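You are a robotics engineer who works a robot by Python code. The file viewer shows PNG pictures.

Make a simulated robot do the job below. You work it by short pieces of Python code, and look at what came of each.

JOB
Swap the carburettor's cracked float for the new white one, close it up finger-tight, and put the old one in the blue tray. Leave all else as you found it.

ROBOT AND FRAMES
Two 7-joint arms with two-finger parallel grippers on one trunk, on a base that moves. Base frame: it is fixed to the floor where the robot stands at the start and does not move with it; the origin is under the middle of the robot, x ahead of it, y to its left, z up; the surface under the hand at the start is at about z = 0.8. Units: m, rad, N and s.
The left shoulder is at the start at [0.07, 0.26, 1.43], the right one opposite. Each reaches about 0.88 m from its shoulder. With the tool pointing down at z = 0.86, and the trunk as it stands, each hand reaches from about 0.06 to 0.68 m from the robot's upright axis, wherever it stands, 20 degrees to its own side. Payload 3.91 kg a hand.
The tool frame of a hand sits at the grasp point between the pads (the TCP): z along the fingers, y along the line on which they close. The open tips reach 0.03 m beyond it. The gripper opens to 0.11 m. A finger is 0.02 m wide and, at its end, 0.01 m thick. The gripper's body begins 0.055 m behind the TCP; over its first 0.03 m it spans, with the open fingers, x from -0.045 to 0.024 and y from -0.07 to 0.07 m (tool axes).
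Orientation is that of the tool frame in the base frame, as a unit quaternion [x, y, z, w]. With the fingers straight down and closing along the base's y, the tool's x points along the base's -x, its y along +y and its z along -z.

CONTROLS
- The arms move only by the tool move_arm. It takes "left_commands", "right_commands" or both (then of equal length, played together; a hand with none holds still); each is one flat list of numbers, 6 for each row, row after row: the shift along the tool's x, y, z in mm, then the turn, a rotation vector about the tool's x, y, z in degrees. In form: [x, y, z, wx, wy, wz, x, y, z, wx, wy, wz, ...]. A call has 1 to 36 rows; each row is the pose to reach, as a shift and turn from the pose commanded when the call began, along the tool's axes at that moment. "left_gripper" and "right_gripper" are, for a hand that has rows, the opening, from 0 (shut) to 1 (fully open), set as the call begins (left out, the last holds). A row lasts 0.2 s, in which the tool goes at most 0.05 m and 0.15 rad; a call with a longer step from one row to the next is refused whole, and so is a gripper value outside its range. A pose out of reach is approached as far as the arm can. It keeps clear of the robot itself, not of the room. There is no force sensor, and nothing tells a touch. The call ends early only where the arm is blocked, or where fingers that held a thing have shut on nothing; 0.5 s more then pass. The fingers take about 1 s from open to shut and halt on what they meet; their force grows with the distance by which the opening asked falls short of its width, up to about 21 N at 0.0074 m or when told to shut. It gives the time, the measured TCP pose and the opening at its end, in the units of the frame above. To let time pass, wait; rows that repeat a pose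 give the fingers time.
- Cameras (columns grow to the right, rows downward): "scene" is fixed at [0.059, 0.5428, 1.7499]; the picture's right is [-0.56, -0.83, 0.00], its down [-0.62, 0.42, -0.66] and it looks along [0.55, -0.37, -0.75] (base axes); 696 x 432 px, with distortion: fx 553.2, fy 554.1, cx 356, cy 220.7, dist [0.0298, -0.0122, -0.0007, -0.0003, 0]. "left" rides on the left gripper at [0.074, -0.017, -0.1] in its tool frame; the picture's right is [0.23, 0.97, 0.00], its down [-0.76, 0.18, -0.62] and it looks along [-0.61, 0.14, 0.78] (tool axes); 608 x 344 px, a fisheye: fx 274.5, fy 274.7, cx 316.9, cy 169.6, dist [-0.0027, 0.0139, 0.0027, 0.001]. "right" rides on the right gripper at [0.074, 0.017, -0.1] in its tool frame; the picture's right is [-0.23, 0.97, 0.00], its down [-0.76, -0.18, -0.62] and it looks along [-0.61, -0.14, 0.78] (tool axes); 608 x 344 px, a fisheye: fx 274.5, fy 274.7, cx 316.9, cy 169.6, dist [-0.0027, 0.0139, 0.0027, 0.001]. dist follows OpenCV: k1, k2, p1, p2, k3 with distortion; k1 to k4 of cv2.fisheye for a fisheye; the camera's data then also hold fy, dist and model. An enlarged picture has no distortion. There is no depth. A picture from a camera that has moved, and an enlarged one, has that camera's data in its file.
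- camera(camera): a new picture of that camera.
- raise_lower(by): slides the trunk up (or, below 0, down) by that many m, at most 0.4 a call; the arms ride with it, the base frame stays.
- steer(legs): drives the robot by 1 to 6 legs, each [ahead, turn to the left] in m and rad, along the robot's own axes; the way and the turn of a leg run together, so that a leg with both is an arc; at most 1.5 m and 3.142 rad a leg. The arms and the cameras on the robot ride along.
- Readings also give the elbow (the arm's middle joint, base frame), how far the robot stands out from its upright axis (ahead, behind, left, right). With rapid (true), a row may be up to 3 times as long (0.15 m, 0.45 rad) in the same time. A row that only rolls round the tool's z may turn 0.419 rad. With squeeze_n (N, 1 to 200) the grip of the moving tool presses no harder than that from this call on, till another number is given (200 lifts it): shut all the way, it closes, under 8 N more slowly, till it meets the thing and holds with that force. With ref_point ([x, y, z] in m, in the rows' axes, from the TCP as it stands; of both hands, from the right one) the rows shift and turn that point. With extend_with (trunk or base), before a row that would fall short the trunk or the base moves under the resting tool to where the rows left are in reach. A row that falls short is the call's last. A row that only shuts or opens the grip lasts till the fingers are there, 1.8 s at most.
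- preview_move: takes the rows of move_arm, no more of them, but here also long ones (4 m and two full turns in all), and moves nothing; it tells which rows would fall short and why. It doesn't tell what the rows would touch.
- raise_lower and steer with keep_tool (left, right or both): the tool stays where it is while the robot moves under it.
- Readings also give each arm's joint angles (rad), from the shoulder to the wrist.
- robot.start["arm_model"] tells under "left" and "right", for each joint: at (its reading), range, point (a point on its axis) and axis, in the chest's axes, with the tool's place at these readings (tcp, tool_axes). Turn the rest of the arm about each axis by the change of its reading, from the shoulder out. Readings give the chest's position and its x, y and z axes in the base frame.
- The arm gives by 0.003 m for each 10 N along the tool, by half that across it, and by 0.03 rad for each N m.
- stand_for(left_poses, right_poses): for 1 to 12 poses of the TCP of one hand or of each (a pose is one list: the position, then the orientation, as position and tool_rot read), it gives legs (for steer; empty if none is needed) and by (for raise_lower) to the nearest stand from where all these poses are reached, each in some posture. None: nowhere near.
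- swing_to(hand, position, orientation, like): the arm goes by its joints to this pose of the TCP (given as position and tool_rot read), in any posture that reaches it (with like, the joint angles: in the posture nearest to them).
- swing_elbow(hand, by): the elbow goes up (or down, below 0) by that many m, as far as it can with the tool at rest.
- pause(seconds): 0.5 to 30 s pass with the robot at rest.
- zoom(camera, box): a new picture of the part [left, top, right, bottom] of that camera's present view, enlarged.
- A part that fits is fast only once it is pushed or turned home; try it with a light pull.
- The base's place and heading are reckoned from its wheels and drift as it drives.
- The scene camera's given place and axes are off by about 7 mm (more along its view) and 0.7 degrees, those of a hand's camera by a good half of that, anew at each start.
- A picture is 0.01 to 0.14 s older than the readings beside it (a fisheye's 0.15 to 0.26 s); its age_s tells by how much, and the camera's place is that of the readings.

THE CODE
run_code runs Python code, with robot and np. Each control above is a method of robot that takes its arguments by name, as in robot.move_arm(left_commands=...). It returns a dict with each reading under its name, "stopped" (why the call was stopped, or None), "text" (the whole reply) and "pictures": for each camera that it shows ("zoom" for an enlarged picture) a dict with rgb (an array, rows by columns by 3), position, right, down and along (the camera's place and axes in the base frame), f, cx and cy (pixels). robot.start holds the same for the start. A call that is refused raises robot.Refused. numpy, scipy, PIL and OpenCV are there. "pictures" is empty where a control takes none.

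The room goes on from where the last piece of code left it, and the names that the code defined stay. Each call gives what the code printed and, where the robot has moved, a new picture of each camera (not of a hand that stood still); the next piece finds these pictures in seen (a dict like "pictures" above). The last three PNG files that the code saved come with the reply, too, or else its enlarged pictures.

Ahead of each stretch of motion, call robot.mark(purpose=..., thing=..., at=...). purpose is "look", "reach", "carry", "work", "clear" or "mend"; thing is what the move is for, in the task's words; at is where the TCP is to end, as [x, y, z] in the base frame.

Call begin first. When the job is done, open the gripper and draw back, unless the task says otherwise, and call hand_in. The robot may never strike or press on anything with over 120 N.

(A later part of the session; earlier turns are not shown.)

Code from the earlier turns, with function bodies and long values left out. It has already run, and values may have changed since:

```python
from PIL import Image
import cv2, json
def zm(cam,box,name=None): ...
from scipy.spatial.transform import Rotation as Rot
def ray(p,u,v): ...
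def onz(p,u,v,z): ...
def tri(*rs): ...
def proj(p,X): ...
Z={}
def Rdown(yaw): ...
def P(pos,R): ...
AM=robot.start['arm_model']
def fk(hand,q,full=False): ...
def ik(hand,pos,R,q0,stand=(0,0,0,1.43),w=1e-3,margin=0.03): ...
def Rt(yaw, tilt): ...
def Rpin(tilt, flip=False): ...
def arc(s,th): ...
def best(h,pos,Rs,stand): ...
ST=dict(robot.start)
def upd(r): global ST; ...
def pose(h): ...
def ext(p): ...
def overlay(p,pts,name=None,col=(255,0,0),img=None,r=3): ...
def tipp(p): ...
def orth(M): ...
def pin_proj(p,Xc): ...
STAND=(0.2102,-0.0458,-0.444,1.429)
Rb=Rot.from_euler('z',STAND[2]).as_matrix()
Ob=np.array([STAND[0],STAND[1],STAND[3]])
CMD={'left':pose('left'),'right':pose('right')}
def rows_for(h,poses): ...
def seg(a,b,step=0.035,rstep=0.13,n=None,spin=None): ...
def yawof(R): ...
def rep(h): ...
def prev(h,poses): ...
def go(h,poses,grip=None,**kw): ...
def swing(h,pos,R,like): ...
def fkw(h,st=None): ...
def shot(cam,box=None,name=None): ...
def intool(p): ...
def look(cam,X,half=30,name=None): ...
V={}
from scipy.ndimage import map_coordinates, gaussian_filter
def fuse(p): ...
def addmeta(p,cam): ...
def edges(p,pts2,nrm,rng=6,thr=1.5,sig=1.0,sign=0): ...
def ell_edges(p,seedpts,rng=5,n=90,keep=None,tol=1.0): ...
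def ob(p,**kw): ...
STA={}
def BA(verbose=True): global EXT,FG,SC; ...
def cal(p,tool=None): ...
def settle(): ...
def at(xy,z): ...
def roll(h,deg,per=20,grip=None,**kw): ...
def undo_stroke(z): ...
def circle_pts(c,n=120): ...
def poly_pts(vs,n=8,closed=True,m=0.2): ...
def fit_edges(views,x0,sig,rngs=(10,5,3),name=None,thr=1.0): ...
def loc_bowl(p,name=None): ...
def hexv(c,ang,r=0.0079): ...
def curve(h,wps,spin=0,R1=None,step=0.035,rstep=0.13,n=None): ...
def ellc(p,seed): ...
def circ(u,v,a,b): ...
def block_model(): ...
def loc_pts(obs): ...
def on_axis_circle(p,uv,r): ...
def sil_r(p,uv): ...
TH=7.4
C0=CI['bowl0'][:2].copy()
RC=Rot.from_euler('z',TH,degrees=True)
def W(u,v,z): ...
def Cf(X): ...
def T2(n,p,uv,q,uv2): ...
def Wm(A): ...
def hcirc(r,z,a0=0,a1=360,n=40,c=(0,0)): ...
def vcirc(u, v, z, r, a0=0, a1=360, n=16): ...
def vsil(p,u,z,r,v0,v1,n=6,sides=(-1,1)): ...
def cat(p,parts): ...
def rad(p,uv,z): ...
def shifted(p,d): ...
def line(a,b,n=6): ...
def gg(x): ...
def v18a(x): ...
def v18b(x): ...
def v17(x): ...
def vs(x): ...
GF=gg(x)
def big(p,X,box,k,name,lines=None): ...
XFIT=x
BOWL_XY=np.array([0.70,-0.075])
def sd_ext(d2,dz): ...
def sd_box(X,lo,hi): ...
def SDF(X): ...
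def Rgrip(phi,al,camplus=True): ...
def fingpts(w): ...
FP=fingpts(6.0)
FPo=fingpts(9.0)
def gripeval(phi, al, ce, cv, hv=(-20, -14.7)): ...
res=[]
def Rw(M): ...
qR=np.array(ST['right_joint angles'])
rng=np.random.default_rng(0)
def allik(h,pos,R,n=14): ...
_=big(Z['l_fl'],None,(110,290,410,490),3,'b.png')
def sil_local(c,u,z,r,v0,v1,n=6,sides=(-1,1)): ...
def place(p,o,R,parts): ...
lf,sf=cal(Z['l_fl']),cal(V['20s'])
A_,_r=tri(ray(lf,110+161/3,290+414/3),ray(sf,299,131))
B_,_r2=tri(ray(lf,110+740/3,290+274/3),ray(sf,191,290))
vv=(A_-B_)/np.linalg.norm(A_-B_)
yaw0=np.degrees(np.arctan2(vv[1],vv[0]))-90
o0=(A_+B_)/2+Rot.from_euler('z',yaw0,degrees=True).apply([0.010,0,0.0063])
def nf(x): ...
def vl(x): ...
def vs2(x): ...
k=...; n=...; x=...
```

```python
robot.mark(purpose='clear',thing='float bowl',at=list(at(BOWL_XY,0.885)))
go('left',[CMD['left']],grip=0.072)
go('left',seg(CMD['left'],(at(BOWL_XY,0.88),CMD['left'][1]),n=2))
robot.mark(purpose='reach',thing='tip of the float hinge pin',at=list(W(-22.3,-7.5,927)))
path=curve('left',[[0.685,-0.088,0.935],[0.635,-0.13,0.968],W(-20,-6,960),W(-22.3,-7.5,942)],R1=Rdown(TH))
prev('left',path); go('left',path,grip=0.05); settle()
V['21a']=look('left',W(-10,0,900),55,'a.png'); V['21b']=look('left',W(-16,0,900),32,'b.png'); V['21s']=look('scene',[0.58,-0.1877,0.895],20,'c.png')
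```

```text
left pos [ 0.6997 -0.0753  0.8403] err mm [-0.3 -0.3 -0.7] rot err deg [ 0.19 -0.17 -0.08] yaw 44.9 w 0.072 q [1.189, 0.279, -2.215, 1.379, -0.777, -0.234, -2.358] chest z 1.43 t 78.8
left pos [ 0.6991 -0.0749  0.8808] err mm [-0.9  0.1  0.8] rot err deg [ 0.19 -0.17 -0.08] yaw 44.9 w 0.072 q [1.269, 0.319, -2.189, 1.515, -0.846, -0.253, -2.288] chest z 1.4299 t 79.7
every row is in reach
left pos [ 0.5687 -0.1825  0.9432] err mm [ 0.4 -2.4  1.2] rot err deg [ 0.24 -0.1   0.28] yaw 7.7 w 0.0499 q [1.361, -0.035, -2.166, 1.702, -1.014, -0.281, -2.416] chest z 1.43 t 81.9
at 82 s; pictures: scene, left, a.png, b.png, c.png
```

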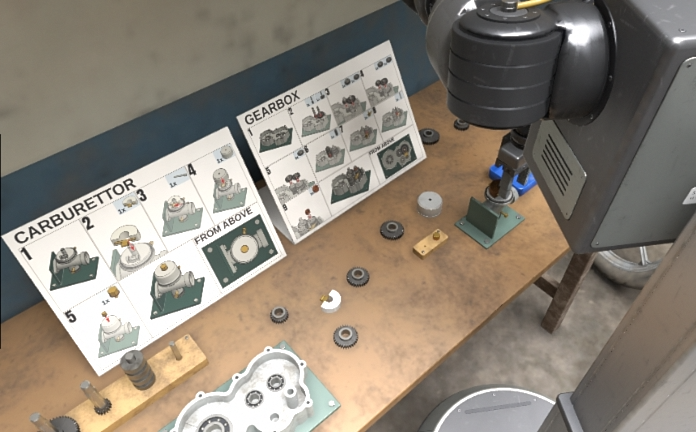

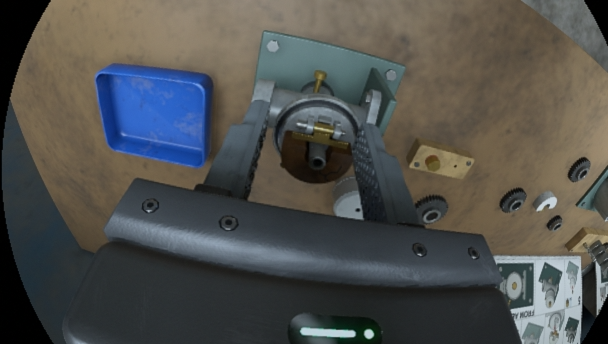

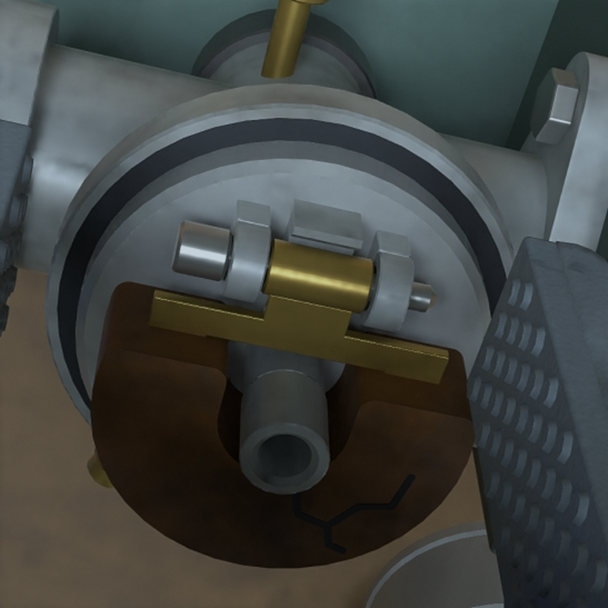

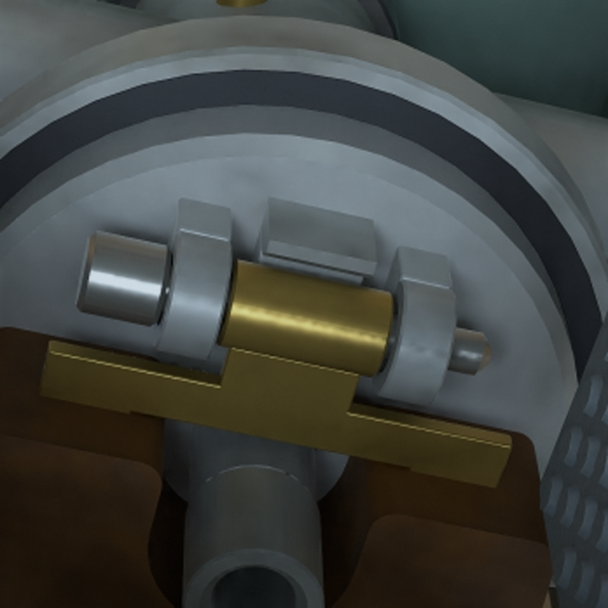

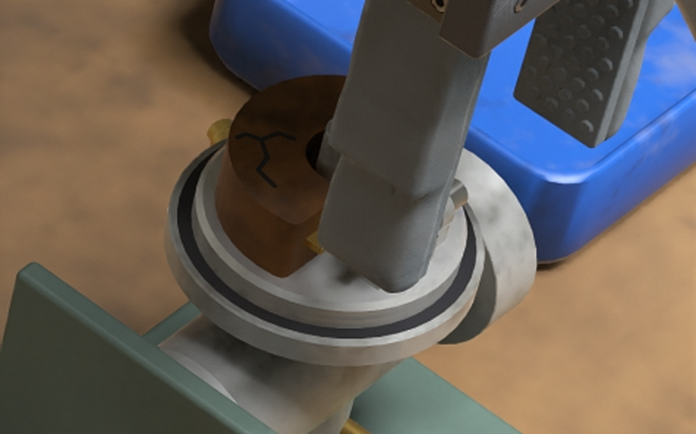

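```python
a21,b21=cal(V['21a']),cal(V['21b'])
G2=dict(GF); G2.update(post_r=3.95,gin_r=26.4,dch_r=26.4,dch_z=892.3,post_o=5.0,tip_v=14.4,head_v=-16.1,c0=0,c1=0,c2=0); GK=list(G2)
def v21b(x):
    g=gg(x); p=shifted(b21,[g['c0'],g['c1'],g['c2']])
    return cat(p,[vsil(p,g['hu'],g['hz'],g['head_r'],-15.5,-11.5),vsil(p,g['hu'],g['hz'],g['pin_r'],11.8,13,3),vsil(p,g['pu'],g['pz'],g['eye_r'],-9.3,-7.2,4,(-1,)),vsil(p,g['pu'],g['pz'],g['eye_r'],7.2,9.3,4,(-1,)),
       vcirc(g['pu'],-g['eye_a'],g['pz'],g['eye_r'],50,170,10),vcirc(g['pu'],-g['eye_b'],g['pz'],g['eye_r'],50,170,10),vcirc(g['pu'],g['eye_a'],g['pz'],g['eye_r'],50,170,10),vcirc(g['pu'],g['eye_b'],g['pz'],g['eye_r'],50,170,10),
       vsil(p,g['bu'],g['bz'],g['b_r'],-4,4,6,(1,)),
       line([g['bar_u'],-17,g['bar_z']],[g['bar_u'],-6,g['bar_z']]),line([g['bar_u'],6,g['bar_z']],[g['bar_u'],17,g['bar_z']]),
       hcirc(g['gas_r'],g['rim_z'],125,220,30),hcirc(g['gin_r'],g['rim_z'],135,220,20),hcirc(g['dch_r'],g['dch_z'],135,220,20),hcirc(g['deck_r'],g['deck_z'],110,160,12)])
def v21a(x):
    g=gg(x); p=shifted(a21,[g['c0'],g['c1'],g['c2']])
    return cat(p,[hcirc(g['gas_r'],g['rim_z'],220,290,20),hcirc(g['post_o'],g['post_z'],0,360,20),hcirc(g['fl_r'],g['fl_z'],-80,75,30,(g['fl_u'],0))])
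s=cal(V['18s']); a,b=cal(V['18a']),cal(V['18b'])
x0=np.r_[np.zeros(9),list(G2.values())]; x0[:9]=XFIT[:9]
sg=np.r_[[1e-3]*9,[1e-3]*(len(G2)-3),[1.5]*3]
x1,k,n=fit_edges([v21a,v21b],x0,sg,rngs=(12,6,3)); print(x1[-3:],k,n)
x,k,n=fit_edges([v18a,v18b,vs,v17,v21a,v21b],x1,np.r_[[0.4]*6,[0.3]*3,[1.0]*(len(G2)-3),[0.4]*3],rngs=(4,2.5))
print(k,n,x[:9].round(2)); GF=gg(x); print({k:round(float(v),2) for k,v in GF.items()})
for vf,nm in [(v21a,'a.png'),(v21b,'b.png')]:
    p,X,T=vf(x); overlay(p,X,nm,r=1.5)
p=shifted(b21,x[-3:]); print('tip',Cf(onz(p,491,353,GF['hz']/1000)),'head end',Cf(onz(p,80,273,GF['hz']/1000)),Cf(onz(p,88,272,0.903)))
print('tcp',Cf(fuse(V['21a'])[0]+x[-3:]/1000),Cf(fuse(V['21a'])[0]),Cf(CMD['left'][0]))
SSH=x[6:9].copy()
```

```text
[ 2.4368  1.7538 -4.6169] 86 126
518 572 [-0.46 -0.52  0.43 -0.63  0.16  0.21  0.03  0.61 -0.15]
{'deck_r': 25.29, 'deck_z': 893.71, 'rim_r': 30.3, 'rim_z': 887.72, 'gas_r': 29.32, 'post_r': 3.95, 'post_z': 915.73, 'pu': -16.06, 'pz': 900.41, 'eye_r': 4.43, 'eye_a': 6.47, 'eye_b': 10.5, 'head_r': 3.01, 'head_v': -16.1, 'pin_r': 1.52, 'hu': -16.0, 'hz': 900.39, 'bar_u': -10.1, 'bar_z': 902.46, 'bar_v': 17.84, 'tab_v': 4.88, 'bu': -16.59, 'bz': 900.59, 'b_r': 2.7, 'fl_z': 908.75, 'fl_r': 22.93, 'fl_u': 0.02, 'fl_f': -6.02, 'gin_r': 26.4, 'dch_r': 26.59, 'dch_z': 892.39, 'post_o': 4.96, 'tip_v': 14.4, 'c0': 2.41, 'c1': 1.83, 'c2': -4.63}
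tip [-15.    14.05 900.39] head end [-14.3  -16.44 900.39] [-15.99 -16.05 903.  ]
tcp [-19.57  -7.34 939.01] [-22.2   -8.85 943.64] [-22.3  -7.5 942. ]
at 82 s; pictures: a.png, b.png
```

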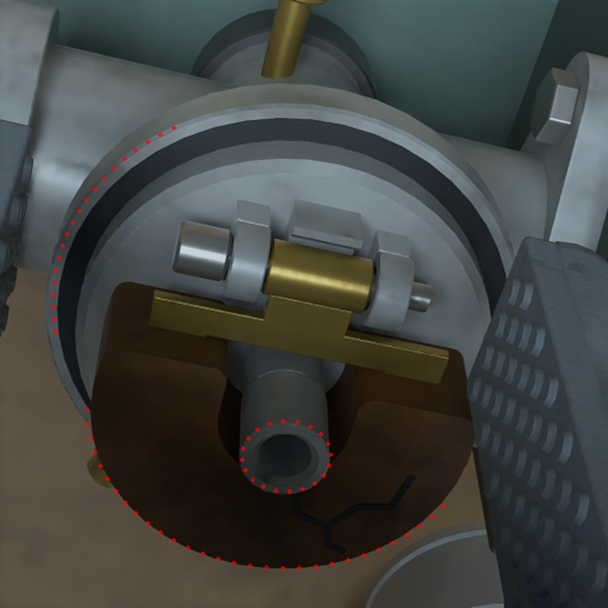

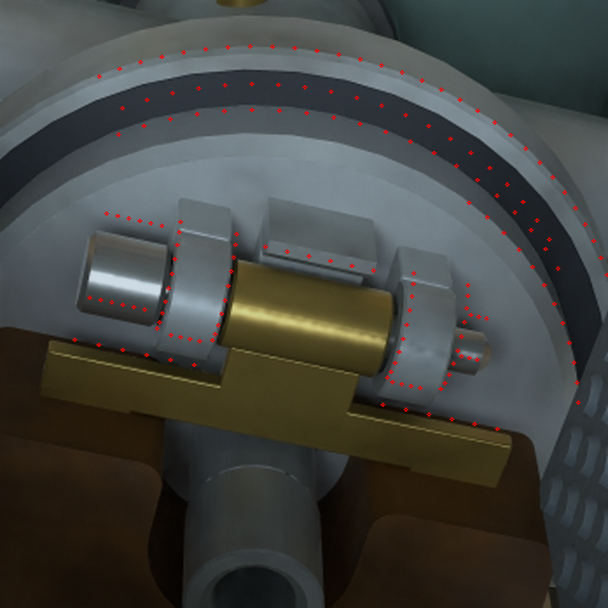

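```python
def grads(p):
    if '_g' not in p or p['_g'][0] is not p['rgb']:
        im=np.log(p['rgb'].astype(np.float32)+25); p['_g']=(p['rgb'],[(gaussian_filter(im[...,c],2.0,order=(0,1)),gaussian_filter(im[...,c],2.0,order=(1,0))) for c in range(3)])
    return p['_g'][1]
def coarse(items,R=3.0,dep=(-1.5,0,1.5),st=0.2):
    """items: (calibrated picture, X, T). Returns the shift of the camera (mm) that best lays the model on the edges."""
    p0,X0,_=items[0]; a=X0.mean(0)-p0['position']; a/=np.linalg.norm(a); e1=np.cross(a,p0['down']); e1/=np.linalg.norm(e1); e2=np.cross(a,e1)
    g=np.arange(-R,R+1e-6,st); D=np.array([i*e1+j*e2+k*a for i in g for j in g for k in dep]); sc=np.zeros(len(D))
    for p,X,T in items:
        A=proj(p,X); t=proj(p,X+T*1e-4)-A; t/=np.linalg.norm(t,axis=1)[:,None]
        M=np.stack([p['right'],p['down'],p['along']],1); c=((X-p['position'])@M)[None]-(D@M/1000)[:,None]
        u=np.clip(np.round(c[...,0]/c[...,2]*p['f']+p['cx']).astype(int),0,p['rgb'].shape[1]-1); v=np.clip(np.round(c[...,1]/c[...,2]*p['f']+p['cy']).astype(int),0,p['rgb'].shape[0]-1)
        m=sum(np.abs(gx[v,u]*(-t[:,1])+gy[v,u]*t[:,0]) for gx,gy in grads(p)); sc+=np.sqrt(m).sum(1)
    return D[np.argmax(sc)]
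x0[-3:]=0; x0[GK.index('dch_r')+9]=26.4; x0[GK.index('dch_z')+9]=892.5
x0[-3:]=coarse([v21a(x0),v21b(x0)]); print(x0[-3:])
x1,k,n=fit_edges([v21a,v21b],x0,sg,rngs=(5,3)); print(x1[-3:],k,n)
x,k,n=fit_edges([v18a,v18b,vs,v17,v21a,v21b],x1,np.r_[[0.4]*6,[0.3]*3,[1.0]*(len(G2)-3),[0.4]*3],rngs=(5,4,2.5))
print(k,n,x[:9].round(2)); GF=gg(x); print({k:round(float(v),2) for k,v in GF.items()})
for vf,nm in [(v21a,'a.png'),(v21b,'b.png')]:
    p,X,T=vf(x); overlay(p,X,nm,r=1.5)
p=shifted(b21,x[-3:]); print('tip',Cf(onz(p,491,353,GF['hz']/1000)),'head end',Cf(onz(p,80,273,GF['hz']/1000)),Cf(onz(p,88,272,0.903)))
print('tcp',Cf(fuse(V['21a'])[0]+x[-3:]/1000),Cf(fuse(V['21a'])[0]),Cf(CMD['left'][0]))
SSH=x[6:9].copy()
```

```text
[-1.0928  0.6498 -0.6193]
[-0.9232  0.7942 -0.8023] 180 211
630 651 [-0.45 -0.52  0.4  -0.62  0.14  0.27  0.04  0.62 -0.18]
{'deck_r': 25.28, 'deck_z': 893.67, 'rim_r': 30.3, 'rim_z': 887.69, 'gas_r': 29.33, 'post_r': 3.97, 'post_z': 915.46, 'pu': -16.01, 'pz': 900.44, 'eye_r': 4.42, 'eye_a': 6.47, 'eye_b': 10.52, 'head_r': 3.01, 'head_v': -16.1, 'pin_r': 1.59, 'hu': -15.98, 'hz': 900.4, 'bar_u': -9.91, 'bar_z': 902.36, 'bar_v': 17.84, 'tab_v': 4.88, 'bu': -16.66, 'bz': 900.24, 'b_r': 2.7, 'fl_z': 908.72, 'fl_r': 22.96, 'fl_u': 0.0, 'fl_f': -6.0, 'gin_r': 26.47, 'dch_r': 26.56, 'dch_z': 892.65, 'post_o': 5.21, 'tip_v': 14.4, 'c0': -1.03, 'c1': 0.75, 'c2': -0.69}
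tip [-16.36  14.48 900.4 ] head end [-15.64 -16.85 900.4 ] [-17.33 -16.45 903.  ]
tcp [-23.13  -7.97 942.95] [-22.2   -8.85 943.64] [-22.3  -7.5 942. ]
at 82 s; pictures: a.png, b.png
```

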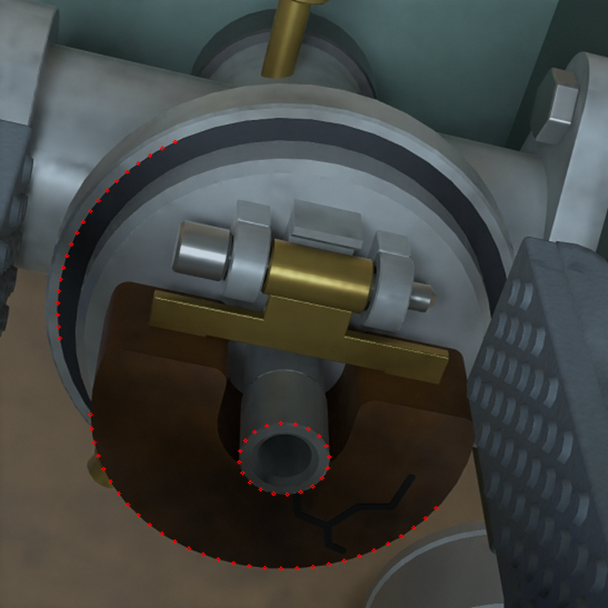

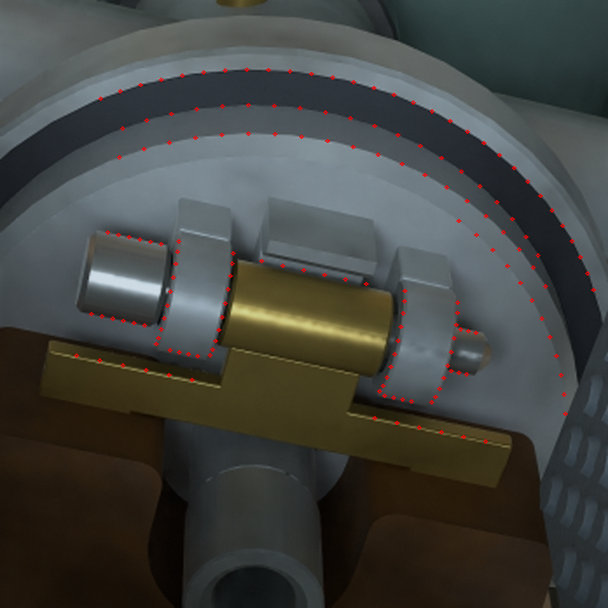

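```python
def occluded(p,Xc,with_float=True,fingers=True):
    c=RC.inv().apply(np.array(p['position'])-at(C0,0))*1000; d=c-Xc; d/=np.linalg.norm(d,axis=1)[:,None]; occ=np.zeros(len(Xc),bool)
    hands=[]
    for h in ('left','right'):
        tp,tR=pose(h); hands.append((tp,tR,ST[h+'_gripper_width']*1000))
    for t in np.r_[np.arange(1,40,1.),np.arange(40,130,2.)]:
        Y=Xc+d*t; S=SDF(Y)
        for k in S:
            if with_float or k not in('fl','bar'): occ|=S[k]<-0.25
        if fingers:
            for tp,tR,w in hands:
                L=tR.inv().apply(Wm(Y)-tp)*1000; L[:,1]=np.abs(L[:,1])
                occ|=sd_box(L,[-11.5,w/2-1,8],[11.5,w/2+12,31.5])<0; occ|=sd_box(L,[-12,w/2-1,-60],[12,w/2+17,9])<0
    return occ
def carb_model(p,with_float=True,mask=None):
    parts=[hcirc(29.33,887.69,n=90),hcirc(26.47,887.69,n=60),hcirc(25.28,893.67,n=40),hcirc(5.15,915.55,n=20),hcirc(3.97,915.55,n=12)]+[vcirc(-16,v,900.44,4.42,20,170,12) for v in(-10.5,-6.47,6.47,10.5)]
    X=np.vstack([x for x,_ in parts]); T=np.vstack([t for _,t in parts]); ok=~occluded(p,X,with_float)
    uv=proj(p,Wm(X)); Hh,Ww=p['rgb'].shape[:2]; ok&=(uv[:,0]>25)&(uv[:,0]<Ww-25)&(uv[:,1]>25)&(uv[:,1]<Hh-25)
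    if mask: ok&=np.array([mask(*a) for a in uv])
    return Wm(X[ok]),RC.apply(T[ok])
def loc_carb(ps,with_float=True,name=None,mask=None,R=2.4,dep=(-1,0,1)):
    tp,tR=fuse(ps[0]); items=[(cal(p,(tp,tR)),)+carb_model(cal(p,(tp,tR)),with_float,mask) for p in ps]
    d0=coarse(items,R=R,dep=dep)
    x,k,n=fit_edges([lambda x,it=it:(shifted(it[0],x),it[1],it[2]) for it in items],d0,[1,1,1],rngs=(4,2.5),name=name)
    STA[(ps[0]['cam'],ps[0]['t'])]=(tp+x/1000,tR)
    print('loc',ps[0]['cam'],'tcp',Cf(tp+x/1000),'reading',Cf(tp),'cmd',Cf(ps[0]['cp']),'inl',k,n,'rot err',np.degrees(RC.inv().apply((tR*ps[0]['cR'].inv()).as_rotvec())).round(2))
    return tp+x/1000,tR
Rd=Rdown(TH)
go('left',seg(CMD['left'],(W(-22.0,-7,927),Rd),n=3))
robot.mark(purpose='work',thing='push the hinge pin loose by its tip',at=list(W(-22,-15.5,927)))
go('left',[(W(-22,v,927),Rd) for v in (-9,-10.5,-12,-13.3,-14.5,-15.5)]); settle()
V['22a']=look('left',W(-10,-5,900),55); V['22b']=look('left',W(-16,-4,900),35,'b.png'); V['22s']=look('scene',[0.58,-0.1877,0.895],20,'c.png')
tl=loc_carb([V['22a']],name='a.png')
```

```text
left pos [ 0.5677 -0.1802  0.9272] err mm [-0.8 -0.7  0.2] rot err deg [ 0.12 -0.11  0.28] yaw 7.7 w 0.0499 q [1.33, -0.037, -2.185, 1.665, -0.99, -0.293, -2.447] chest z 1.43 t 83.4
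left pos [ 0.5696 -0.1877  0.9267] err mm [-0.   0.3 -0.3] rot err deg [ 0.12 -0.11  0.28] yaw 7.7 w 0.0505 q [1.328, -0.051, -2.182, 1.634, -0.991, -0.278, -2.457] chest z 1.43 t 84.9
loc left tcp [-22.39 -14.6  926.32] reading [-21.97 -14.95 926.48] cmd [-22.  -15.5 927. ] inl 119 131 rot err [ 0.16 -0.13  0.26]
at 85 s; pictures: scene, left, b.png, c.png, a.png
```

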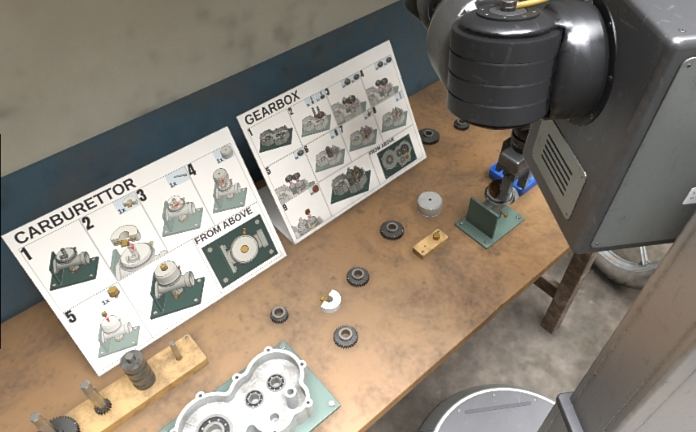

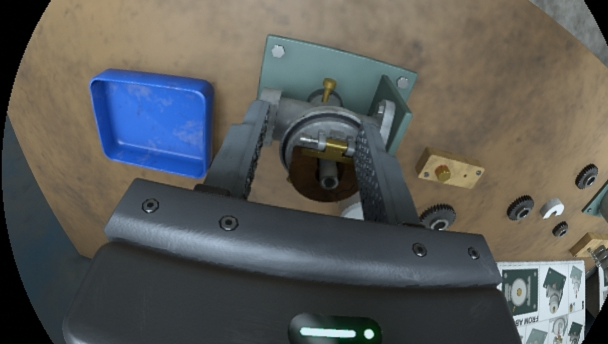

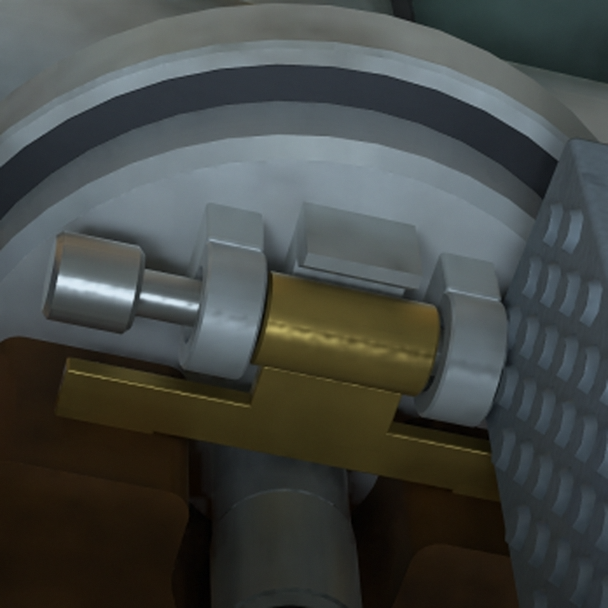

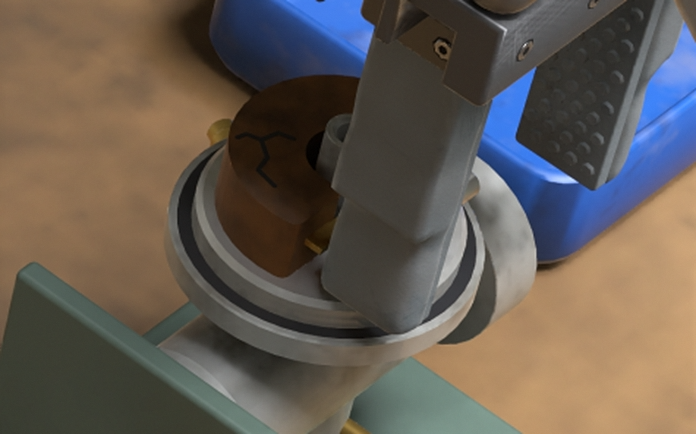

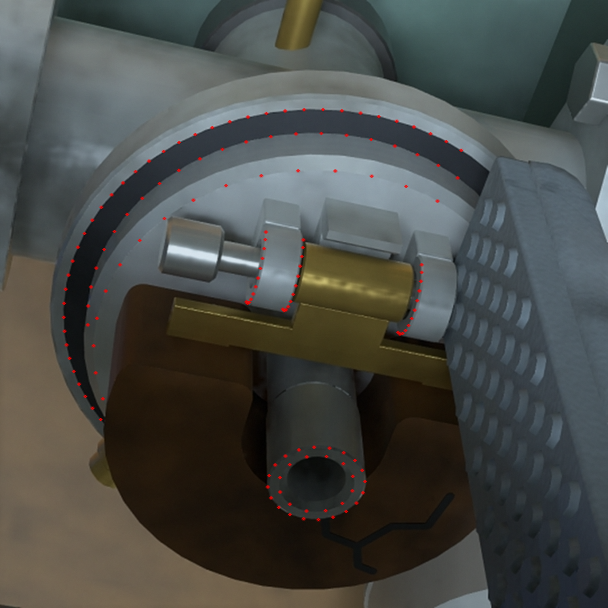

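```python
p=cal(V['22b']); print('head end',Cf(onz(p,45,277,0.9004)),'shoulder',Cf(onz(p,141,290,0.9004)),Cf(onz(p,100,237,0.9004)),Cf(onz(p,88,326,0.9004)))
LWATCH=(W(45,45,965),Rt(TH,25))
robot.mark(purpose='clear',thing='float hinge pin',at=list(LWATCH[0]))
path=[(W(-22,-12,930),Rd),(W(-22,-10,945),Rd)]
keep=CMD['left']; CMD['left']=path[-1]; path+=curve('left',[W(-12,2,965),LWATCH[0]],R1=LWATCH[1]); CMD['left']=keep
r=prev('left',path)
if 'every row' in r['text']: go('left',path,grip=0.062)
PHI=40; MG=Rgrip(PHI,0); RG=Rw(MG); eG=MG[:,2]; dG=MG[:,1]
def gpos(ce,cv,cd=0): return W(*(np.array([-16,cv,900.4])+ce*eG+cd*dG-MG@[10,0,30]))
pre=gpos(-30,-75)+[0,0,0.03]
for seed in ([0.2,0.3,-1.36,1.8,0.58,-0.84,1.86],[0.6,0.4,-1.9,1.8,0.6,-0.9,2.3]):
    qp,e=ik('right',pre,RG,np.array(seed),STAND,margin=0.1); print(qp,e,pre)
    for s_ in np.linspace(0,1,6):
        t,RT,pts,_=fk('right',qR+(qp-qR)*s_,True); print('  ',(Rb@t+Ob),(Rb@RT)[:,2],Rb@pts[3]+Ob,pts[4])
```

```text
head end [-15.52 -20.69 900.4 ] shoulder [-16.05 -14.16 900.4 ] [-19.47 -17.76 900.4 ] [-12.34 -17.03 900.4 ]
every row is in reach
left pos [ 0.6279 -0.1201  0.9635] err mm [-0.4 -0.7 -1.5] rot err deg [-0.11 -0.11  0.03] yaw 7.4 w 0.0625 q [1.388, 0.319, -2.115, 1.611, -0.85, 0.223, -2.861] chest z 1.43 t 87.2
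[ 0.23    0.5041 -1.3098  2.0534  0.4843 -0.9431  1.9473] 3.3156877771417432e-06 [ 0.5389 -0.262   0.969 ]
   [ 0.5236 -0.5823  1.0751] [-0.0011 -0.0008 -1.    ] [ 0.3053 -0.6572  1.3718] [ 0.5225 -0.3574 -0.0872]
   [ 0.5729 -0.4772  1.0069] [ 0.2557  0.1628 -0.9529] [ 0.3072 -0.6387  1.3058] [ 0.4883 -0.3172 -0.1718]
   [ 0.5973 -0.374   0.9781] [ 0.479   0.3046 -0.8233] [ 0.2941 -0.6122  1.2405] [ 0.4358 -0.2801 -0.2437]
   [ 0.6007 -0.3     0.977 ] [ 0.6573  0.3378 -0.6736] [ 0.2662 -0.5778  1.1806] [ 0.3698 -0.2466 -0.2991]
   [ 0.5833 -0.2661  0.9805] [ 0.765   0.2468 -0.5948] [ 0.2248 -0.5364  1.1306] [ 0.2958 -0.217  -0.3357]
   [ 0.5389 -0.262   0.969 ] [ 0.7597  0.0987 -0.6428] [ 0.1725 -0.4891  1.0943] [ 0.2191 -0.1917 -0.3534]
[ 0.6187  0.521  -1.8626  2.043   0.7689 -0.9978  2.1764] 4.112111247900195e-06 [ 0.5389 -0.262   0.969 ]
   [ 0.5236 -0.5823  1.0751] [-0.0011 -0.0008 -1.    ] [ 0.3053 -0.6572  1.3718] [ 0.5225 -0.3574 -0.0872]
   [ 0.579  -0.4922  1.0107] [ 0.2747  0.1125 -0.9549] [ 0.313  -0.6425  1.3244] [ 0.4907 -0.3187 -0.1664]
   [ 0.6063 -0.3977  0.9807] [ 0.5037  0.2282 -0.8332] [ 0.3128 -0.6233  1.2761] [ 0.4419 -0.2832 -0.2356]
   [ 0.6076 -0.3228  0.9762] [ 0.672   0.268  -0.6904] [ 0.3044 -0.5996  1.2288] [ 0.3796 -0.2514 -0.291 ]
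   [ 0.5855 -0.2795  0.9782] [ 0.7662  0.2086 -0.6078] [ 0.2883 -0.5717  1.1844] [ 0.308  -0.2237 -0.3302]
   [ 0.5389 -0.262   0.969 ] [ 0.7597  0.0987 -0.6428] [ 0.2648 -0.5397  1.1446] [ 0.2316 -0.2004 -0.352 ]
at 87 s; pictures: scene, left
```

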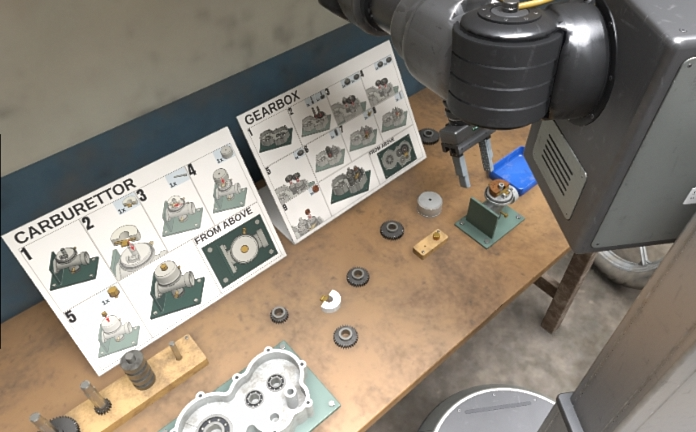

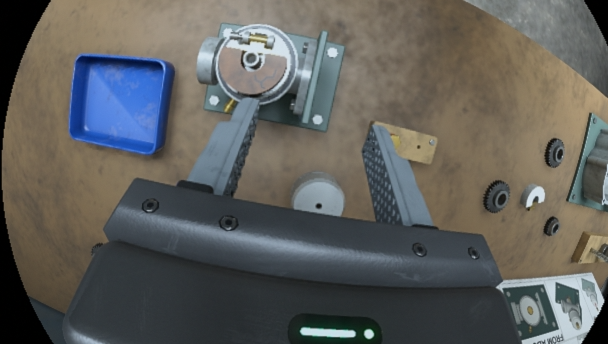

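```python
pr=shot('right',[185,130,245,190]); CMD['right']=fuse(pr)
V['23a']=look('left',W(-8,-8,900),35,'c.png')
path=curve('right',[[0.555,-0.40,0.985],gpos(-15,-90)+[0,0,0.015],gpos(-12,-40)],R1=RG,step=0.04)
r=prev('right',path)
if 'every row' in r['text']:
    robot.mark(purpose='reach',thing='head of the float hinge pin',at=list(gpos(1.8,-17.3)))
    go('right',path,grip=0.016); settle()
    V['24r']=look('right',W(-10,-12,900),60,'a.png'); V['24l']=look('left',W(-14,-18,900),42,'b.png'); V['24s']=look('scene',[0.57,-0.2,0.895],24,'c.png')
```

```text
every row is in reach
right pos [ 0.5463 -0.2252  0.9257] err mm [-1.8  0.4 -1.7] rot err deg [-0.2  -0.06 -0.25] yaw -82.8 w 0.0155 q [0.438, 0.412, -1.703, 1.868, 0.717, -0.909, 2.093] chest z 1.4302 t 90.3
at 91 s; pictures: scene, right, a.png, b.png, c.png
```

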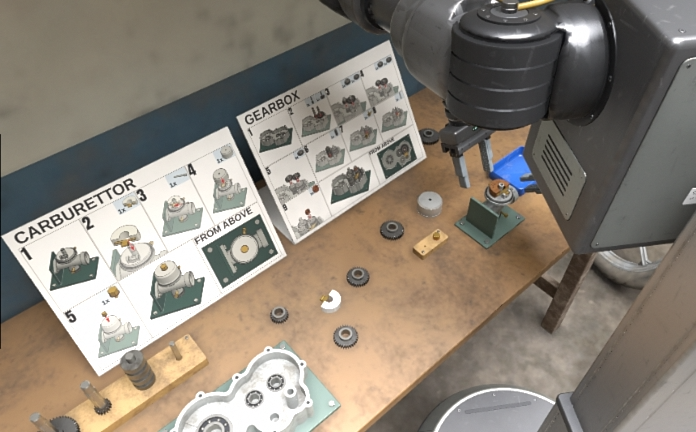

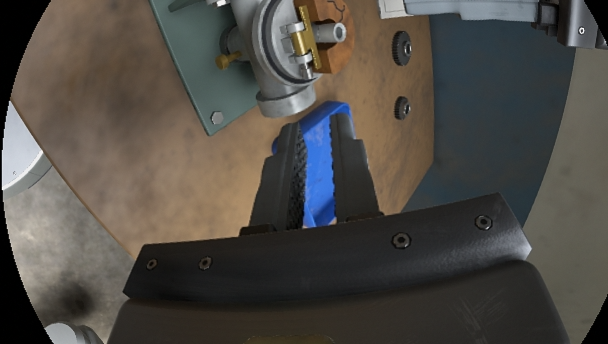

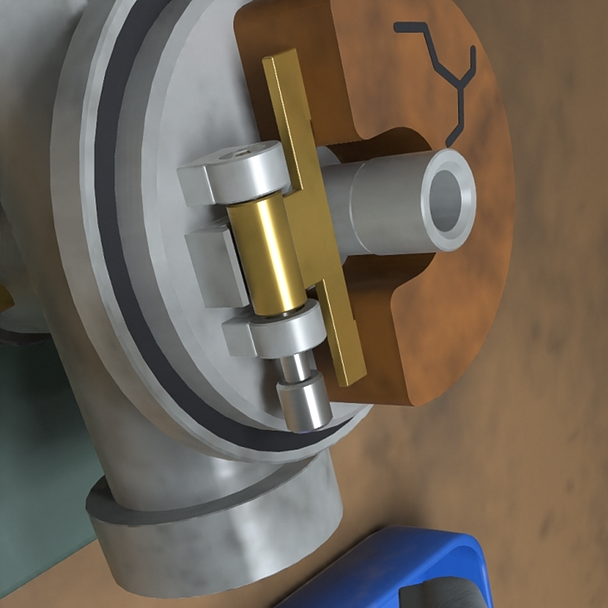

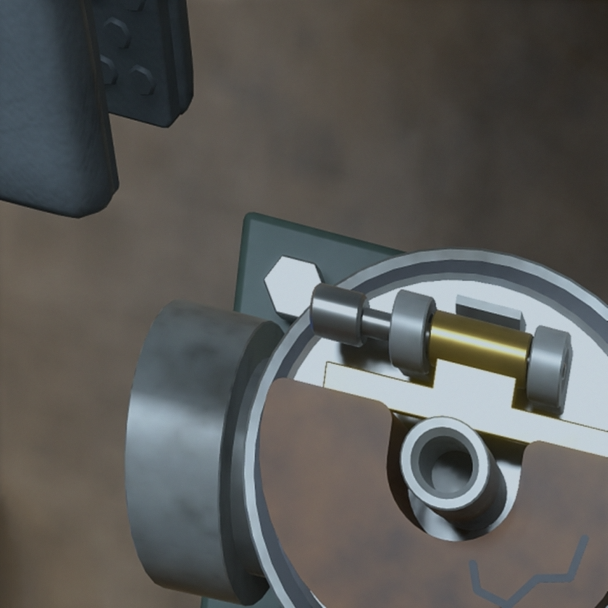

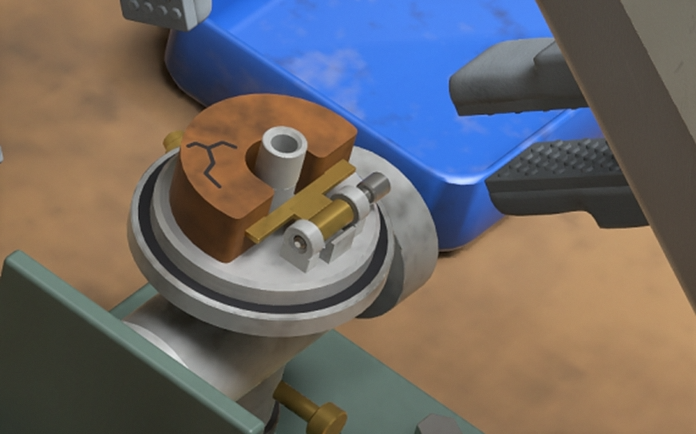

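```python
V['24l2']=look('left',W(-5,0,900),42)
tlR=loc_carb([V['24r']],R=4,dep=(-3,-2,-1,0,1,2,3)); tlL=loc_carb([V['24l2']],R=3,dep=(-2,-1,0,1,2))
def scal(p): return shifted(cal(p),SSH)
def wire(p,segs,img=None,col=(255,0,0)):
    im=p['rgb'].copy() if img is None else img
    for A,B in segs:
        a_,b_=proj(p,np.array([A,B])); cv2.line(im,tuple(np.round(a_*16).astype(int).tolist()),tuple(np.round(b_*16).astype(int).tolist()),col,1,cv2.LINE_AA,4)
    return im
def padwire(tl,w):
    segs=[]
    for sg in(-1,1):
        y=sg*(w/2+0.0008); c=[tl[0]+tl[1].apply(x) for x in ([0.0097,y,0.012],[0.0097,y,0.03],[-0.0097,y,0.03],[-0.0097,y,0.012])]
        segs+=[(c[i],c[i+1]) for i in range(3)]+[(c[1],tl[0]+tl[1].apply([0.0097,y+sg*0.003,0.03]))]
    return segs
V['24rf']=shot('right',[275,90,365,180])
w=ST['right_gripper_width']
Image.fromarray(np.hstack([wire(cal(V['24rf']),padwire(tlR,w)),wire(cal(V['24l']),padwire(tlR,w))])).save('a.png')
q=big(scal(V['24s']),None,(260,20,620,260),3,'b.png'); Image.fromarray(wire(q,padwire(tlR,w))).save('b.png')
```

```text
loc right tcp [-49.21 -49.   926.49] reading [-49.75 -48.64 926.35] cmd [-48.17 -50.   927.4 ] inl 129 142 rot err [-0.16 -0.07 -0.05]
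loc left tcp [ 45.49  45.62 965.18] reading [ 45.85  44.87 965.29] cmd [ 45.  45. 965.] inl 150 175 rot err [-0.16 -0.04  0.01]
at 91 s; pictures: a.png, b.png
```

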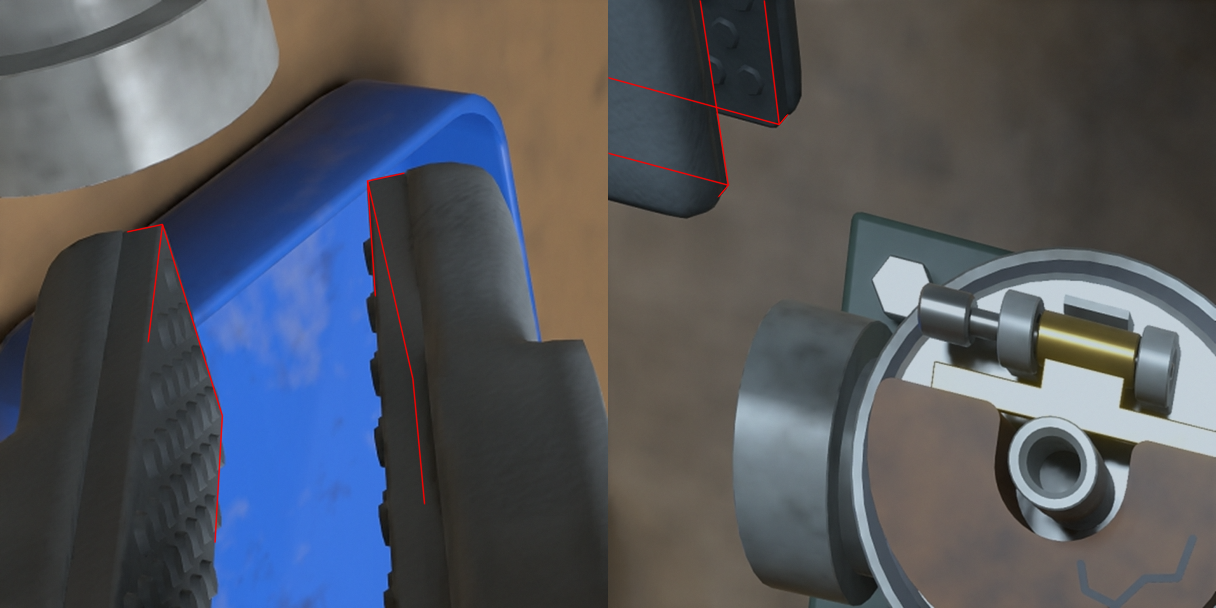

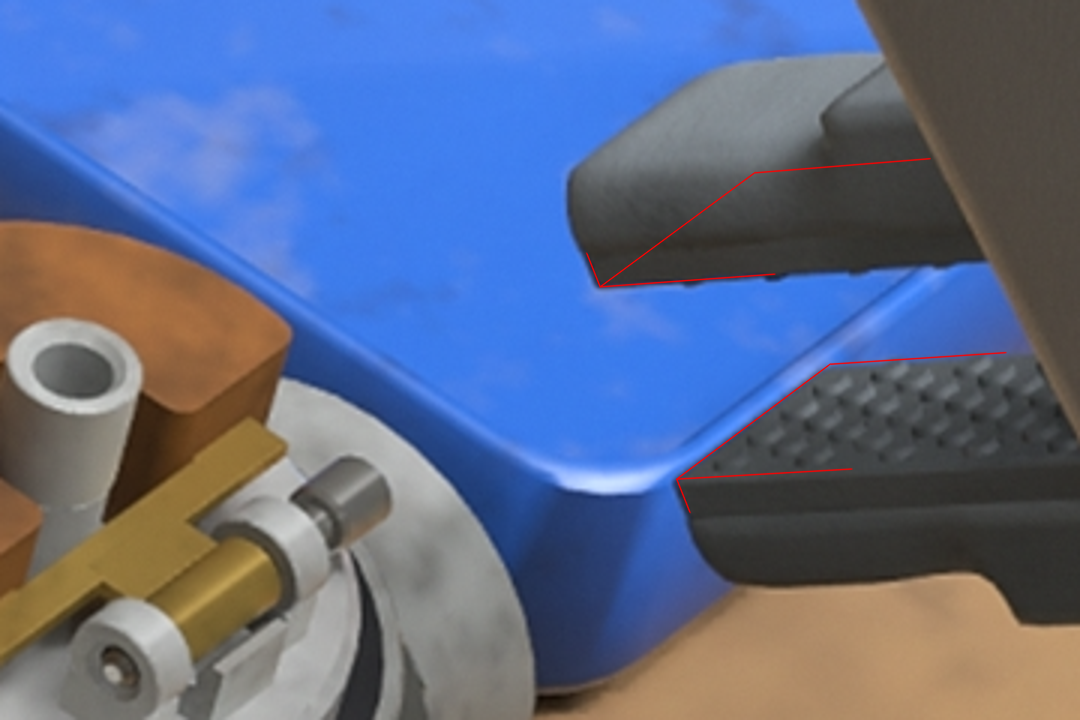

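```python
PHI=42; MG=Rgrip(PHI,0); RG=Rw(MG); eG=MG[:,2]; dG=MG[:,1]
def corner(tl):
    c=Cf(tl[0]+tl[1].apply([0.010,0,0.03]))-[-16,0,900.4]; print('  corner e %.2f v %.2f d %.2f'%(c@eG,c[1],c@dG)); return np.array([c@eG,c[1],c@dG])
def check_right(tag,with_float=True,cen=(-12,-8,900)):
    V[tag+'r']=look('right',W(*cen),62); V[tag+'l']=look('left',W(-14,-14,900),30); V[tag+'s']=look('scene',[0.57,-0.2,0.895],24)
    tl=loc_carb([V[tag+'r']],with_float,R=3,dep=(-1.5,0,1.5)); w=ST['right_gripper_width']
    Image.fromarray(np.hstack([V[tag+'r']['rgb'],wire(cal(V[tag+'l'],tlL),padwire(tl,w))])).save('a.png')
    q=big(scal(V[tag+'s']),None,(240,70,560,300),3,'b.png'); Image.fromarray(wire(q,padwire(tl,w))).save('b.png')
    return tl,corner(tl)
go('right',[(gpos(-9,-28,0.4),RG),(gpos(-6,-20,0.5),RG),(gpos(-3.5,-17.8,0.5),RG),(gpos(-2,-17.5,0.5),RG)],grip=0.0105); settle()
tl,c=check_right('25')
```

```text
right pos [ 0.5537 -0.2006  0.9213] err mm [-0.2  1.5 -0.9] rot err deg [ 0.12 -0.18 -0.07] yaw -82.7 w 0.0106 q [0.442, 0.346, -1.709, 1.822, 0.705, -0.956, 2.107] chest z 1.4301 t 92.1
loc right tcp [-39.95 -25.8  920.89] reading [-39.27 -25.66 921.68] cmd [-39.45 -27.5  922.18] inl 120 132 rot err [ 0.09 -0.27 -0.05]
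  corner e -1.51 v -15.78 d -0.64
at 93 s; pictures: scene, right, a.png, b.png
```

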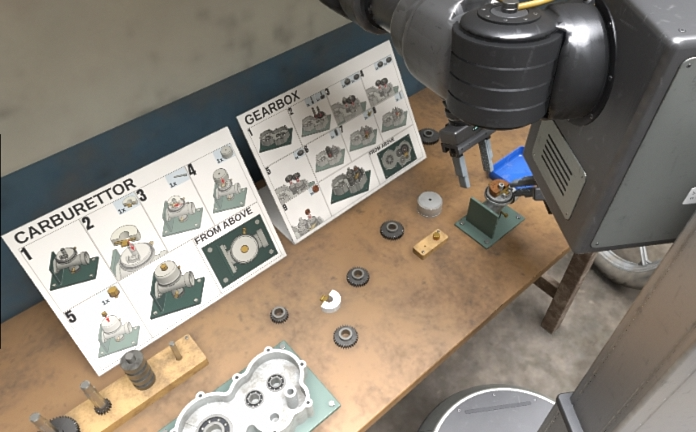

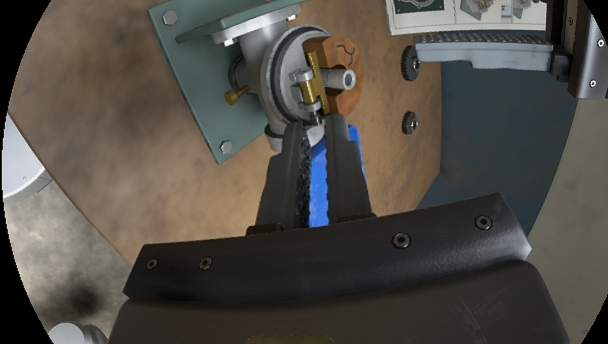

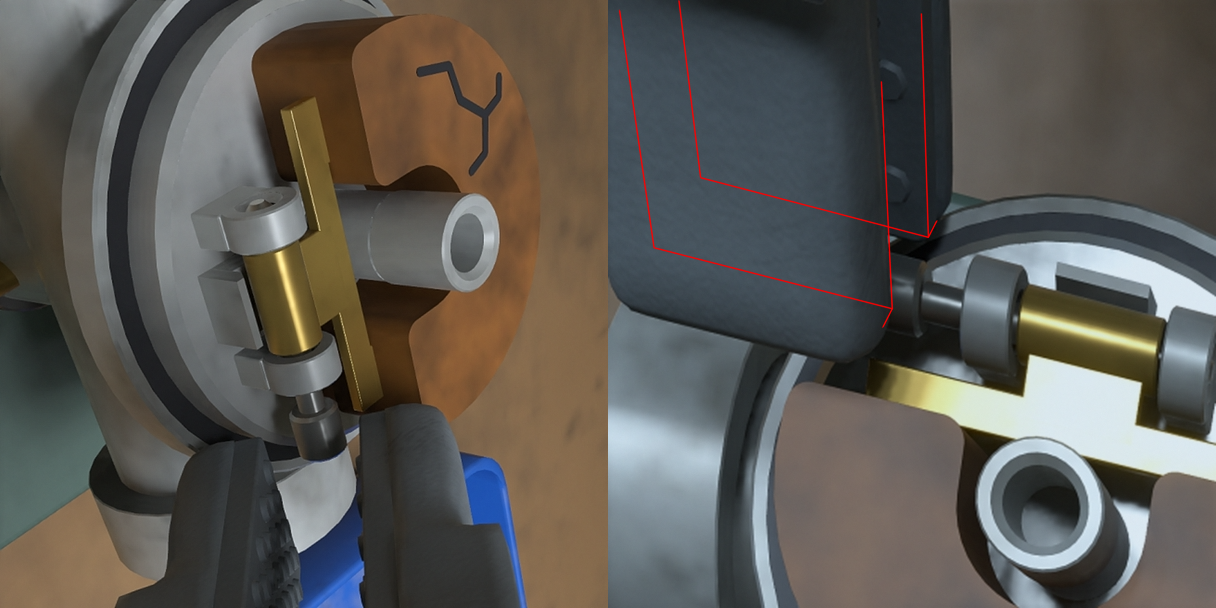

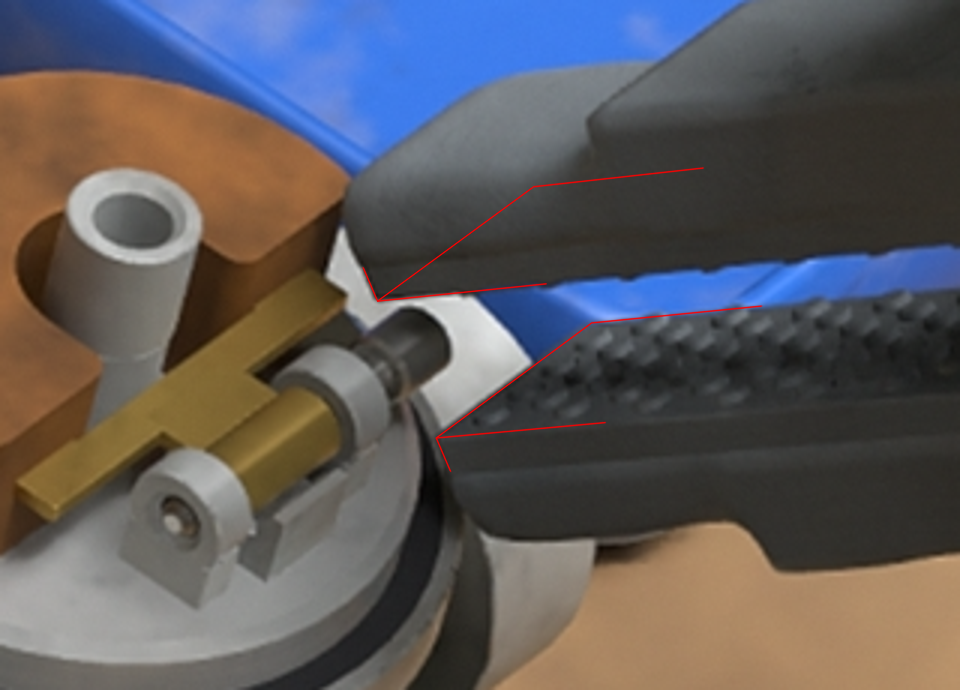

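```python
go('right',[(gpos(-0.2,-18.0,0.9),RG),(gpos(1.5,-18.2,1.05),RG)]); settle()
tl,c=check_right('26')
```

```text
right pos [ 0.5558 -0.2009  0.9199] err mm [-1.1  1.5 -0.4] rot err deg [ 0.14 -0.25  0.11] yaw -82.5 w 0.0106 q [0.442, 0.344, -1.702, 1.815, 0.688, -0.953, 2.117] chest z 1.4301 t 93.2
loc right tcp [-37.65 -26.27 919.8 ] reading [-37.24 -26.55 920.4 ] cmd [-36.48 -28.2  920.25] inl 115 127 rot err [ 0.12 -0.31  0.  ]
  corner e 0.91 v -16.22 d 0.11
at 94 s; pictures: scene, a.png, b.png
```

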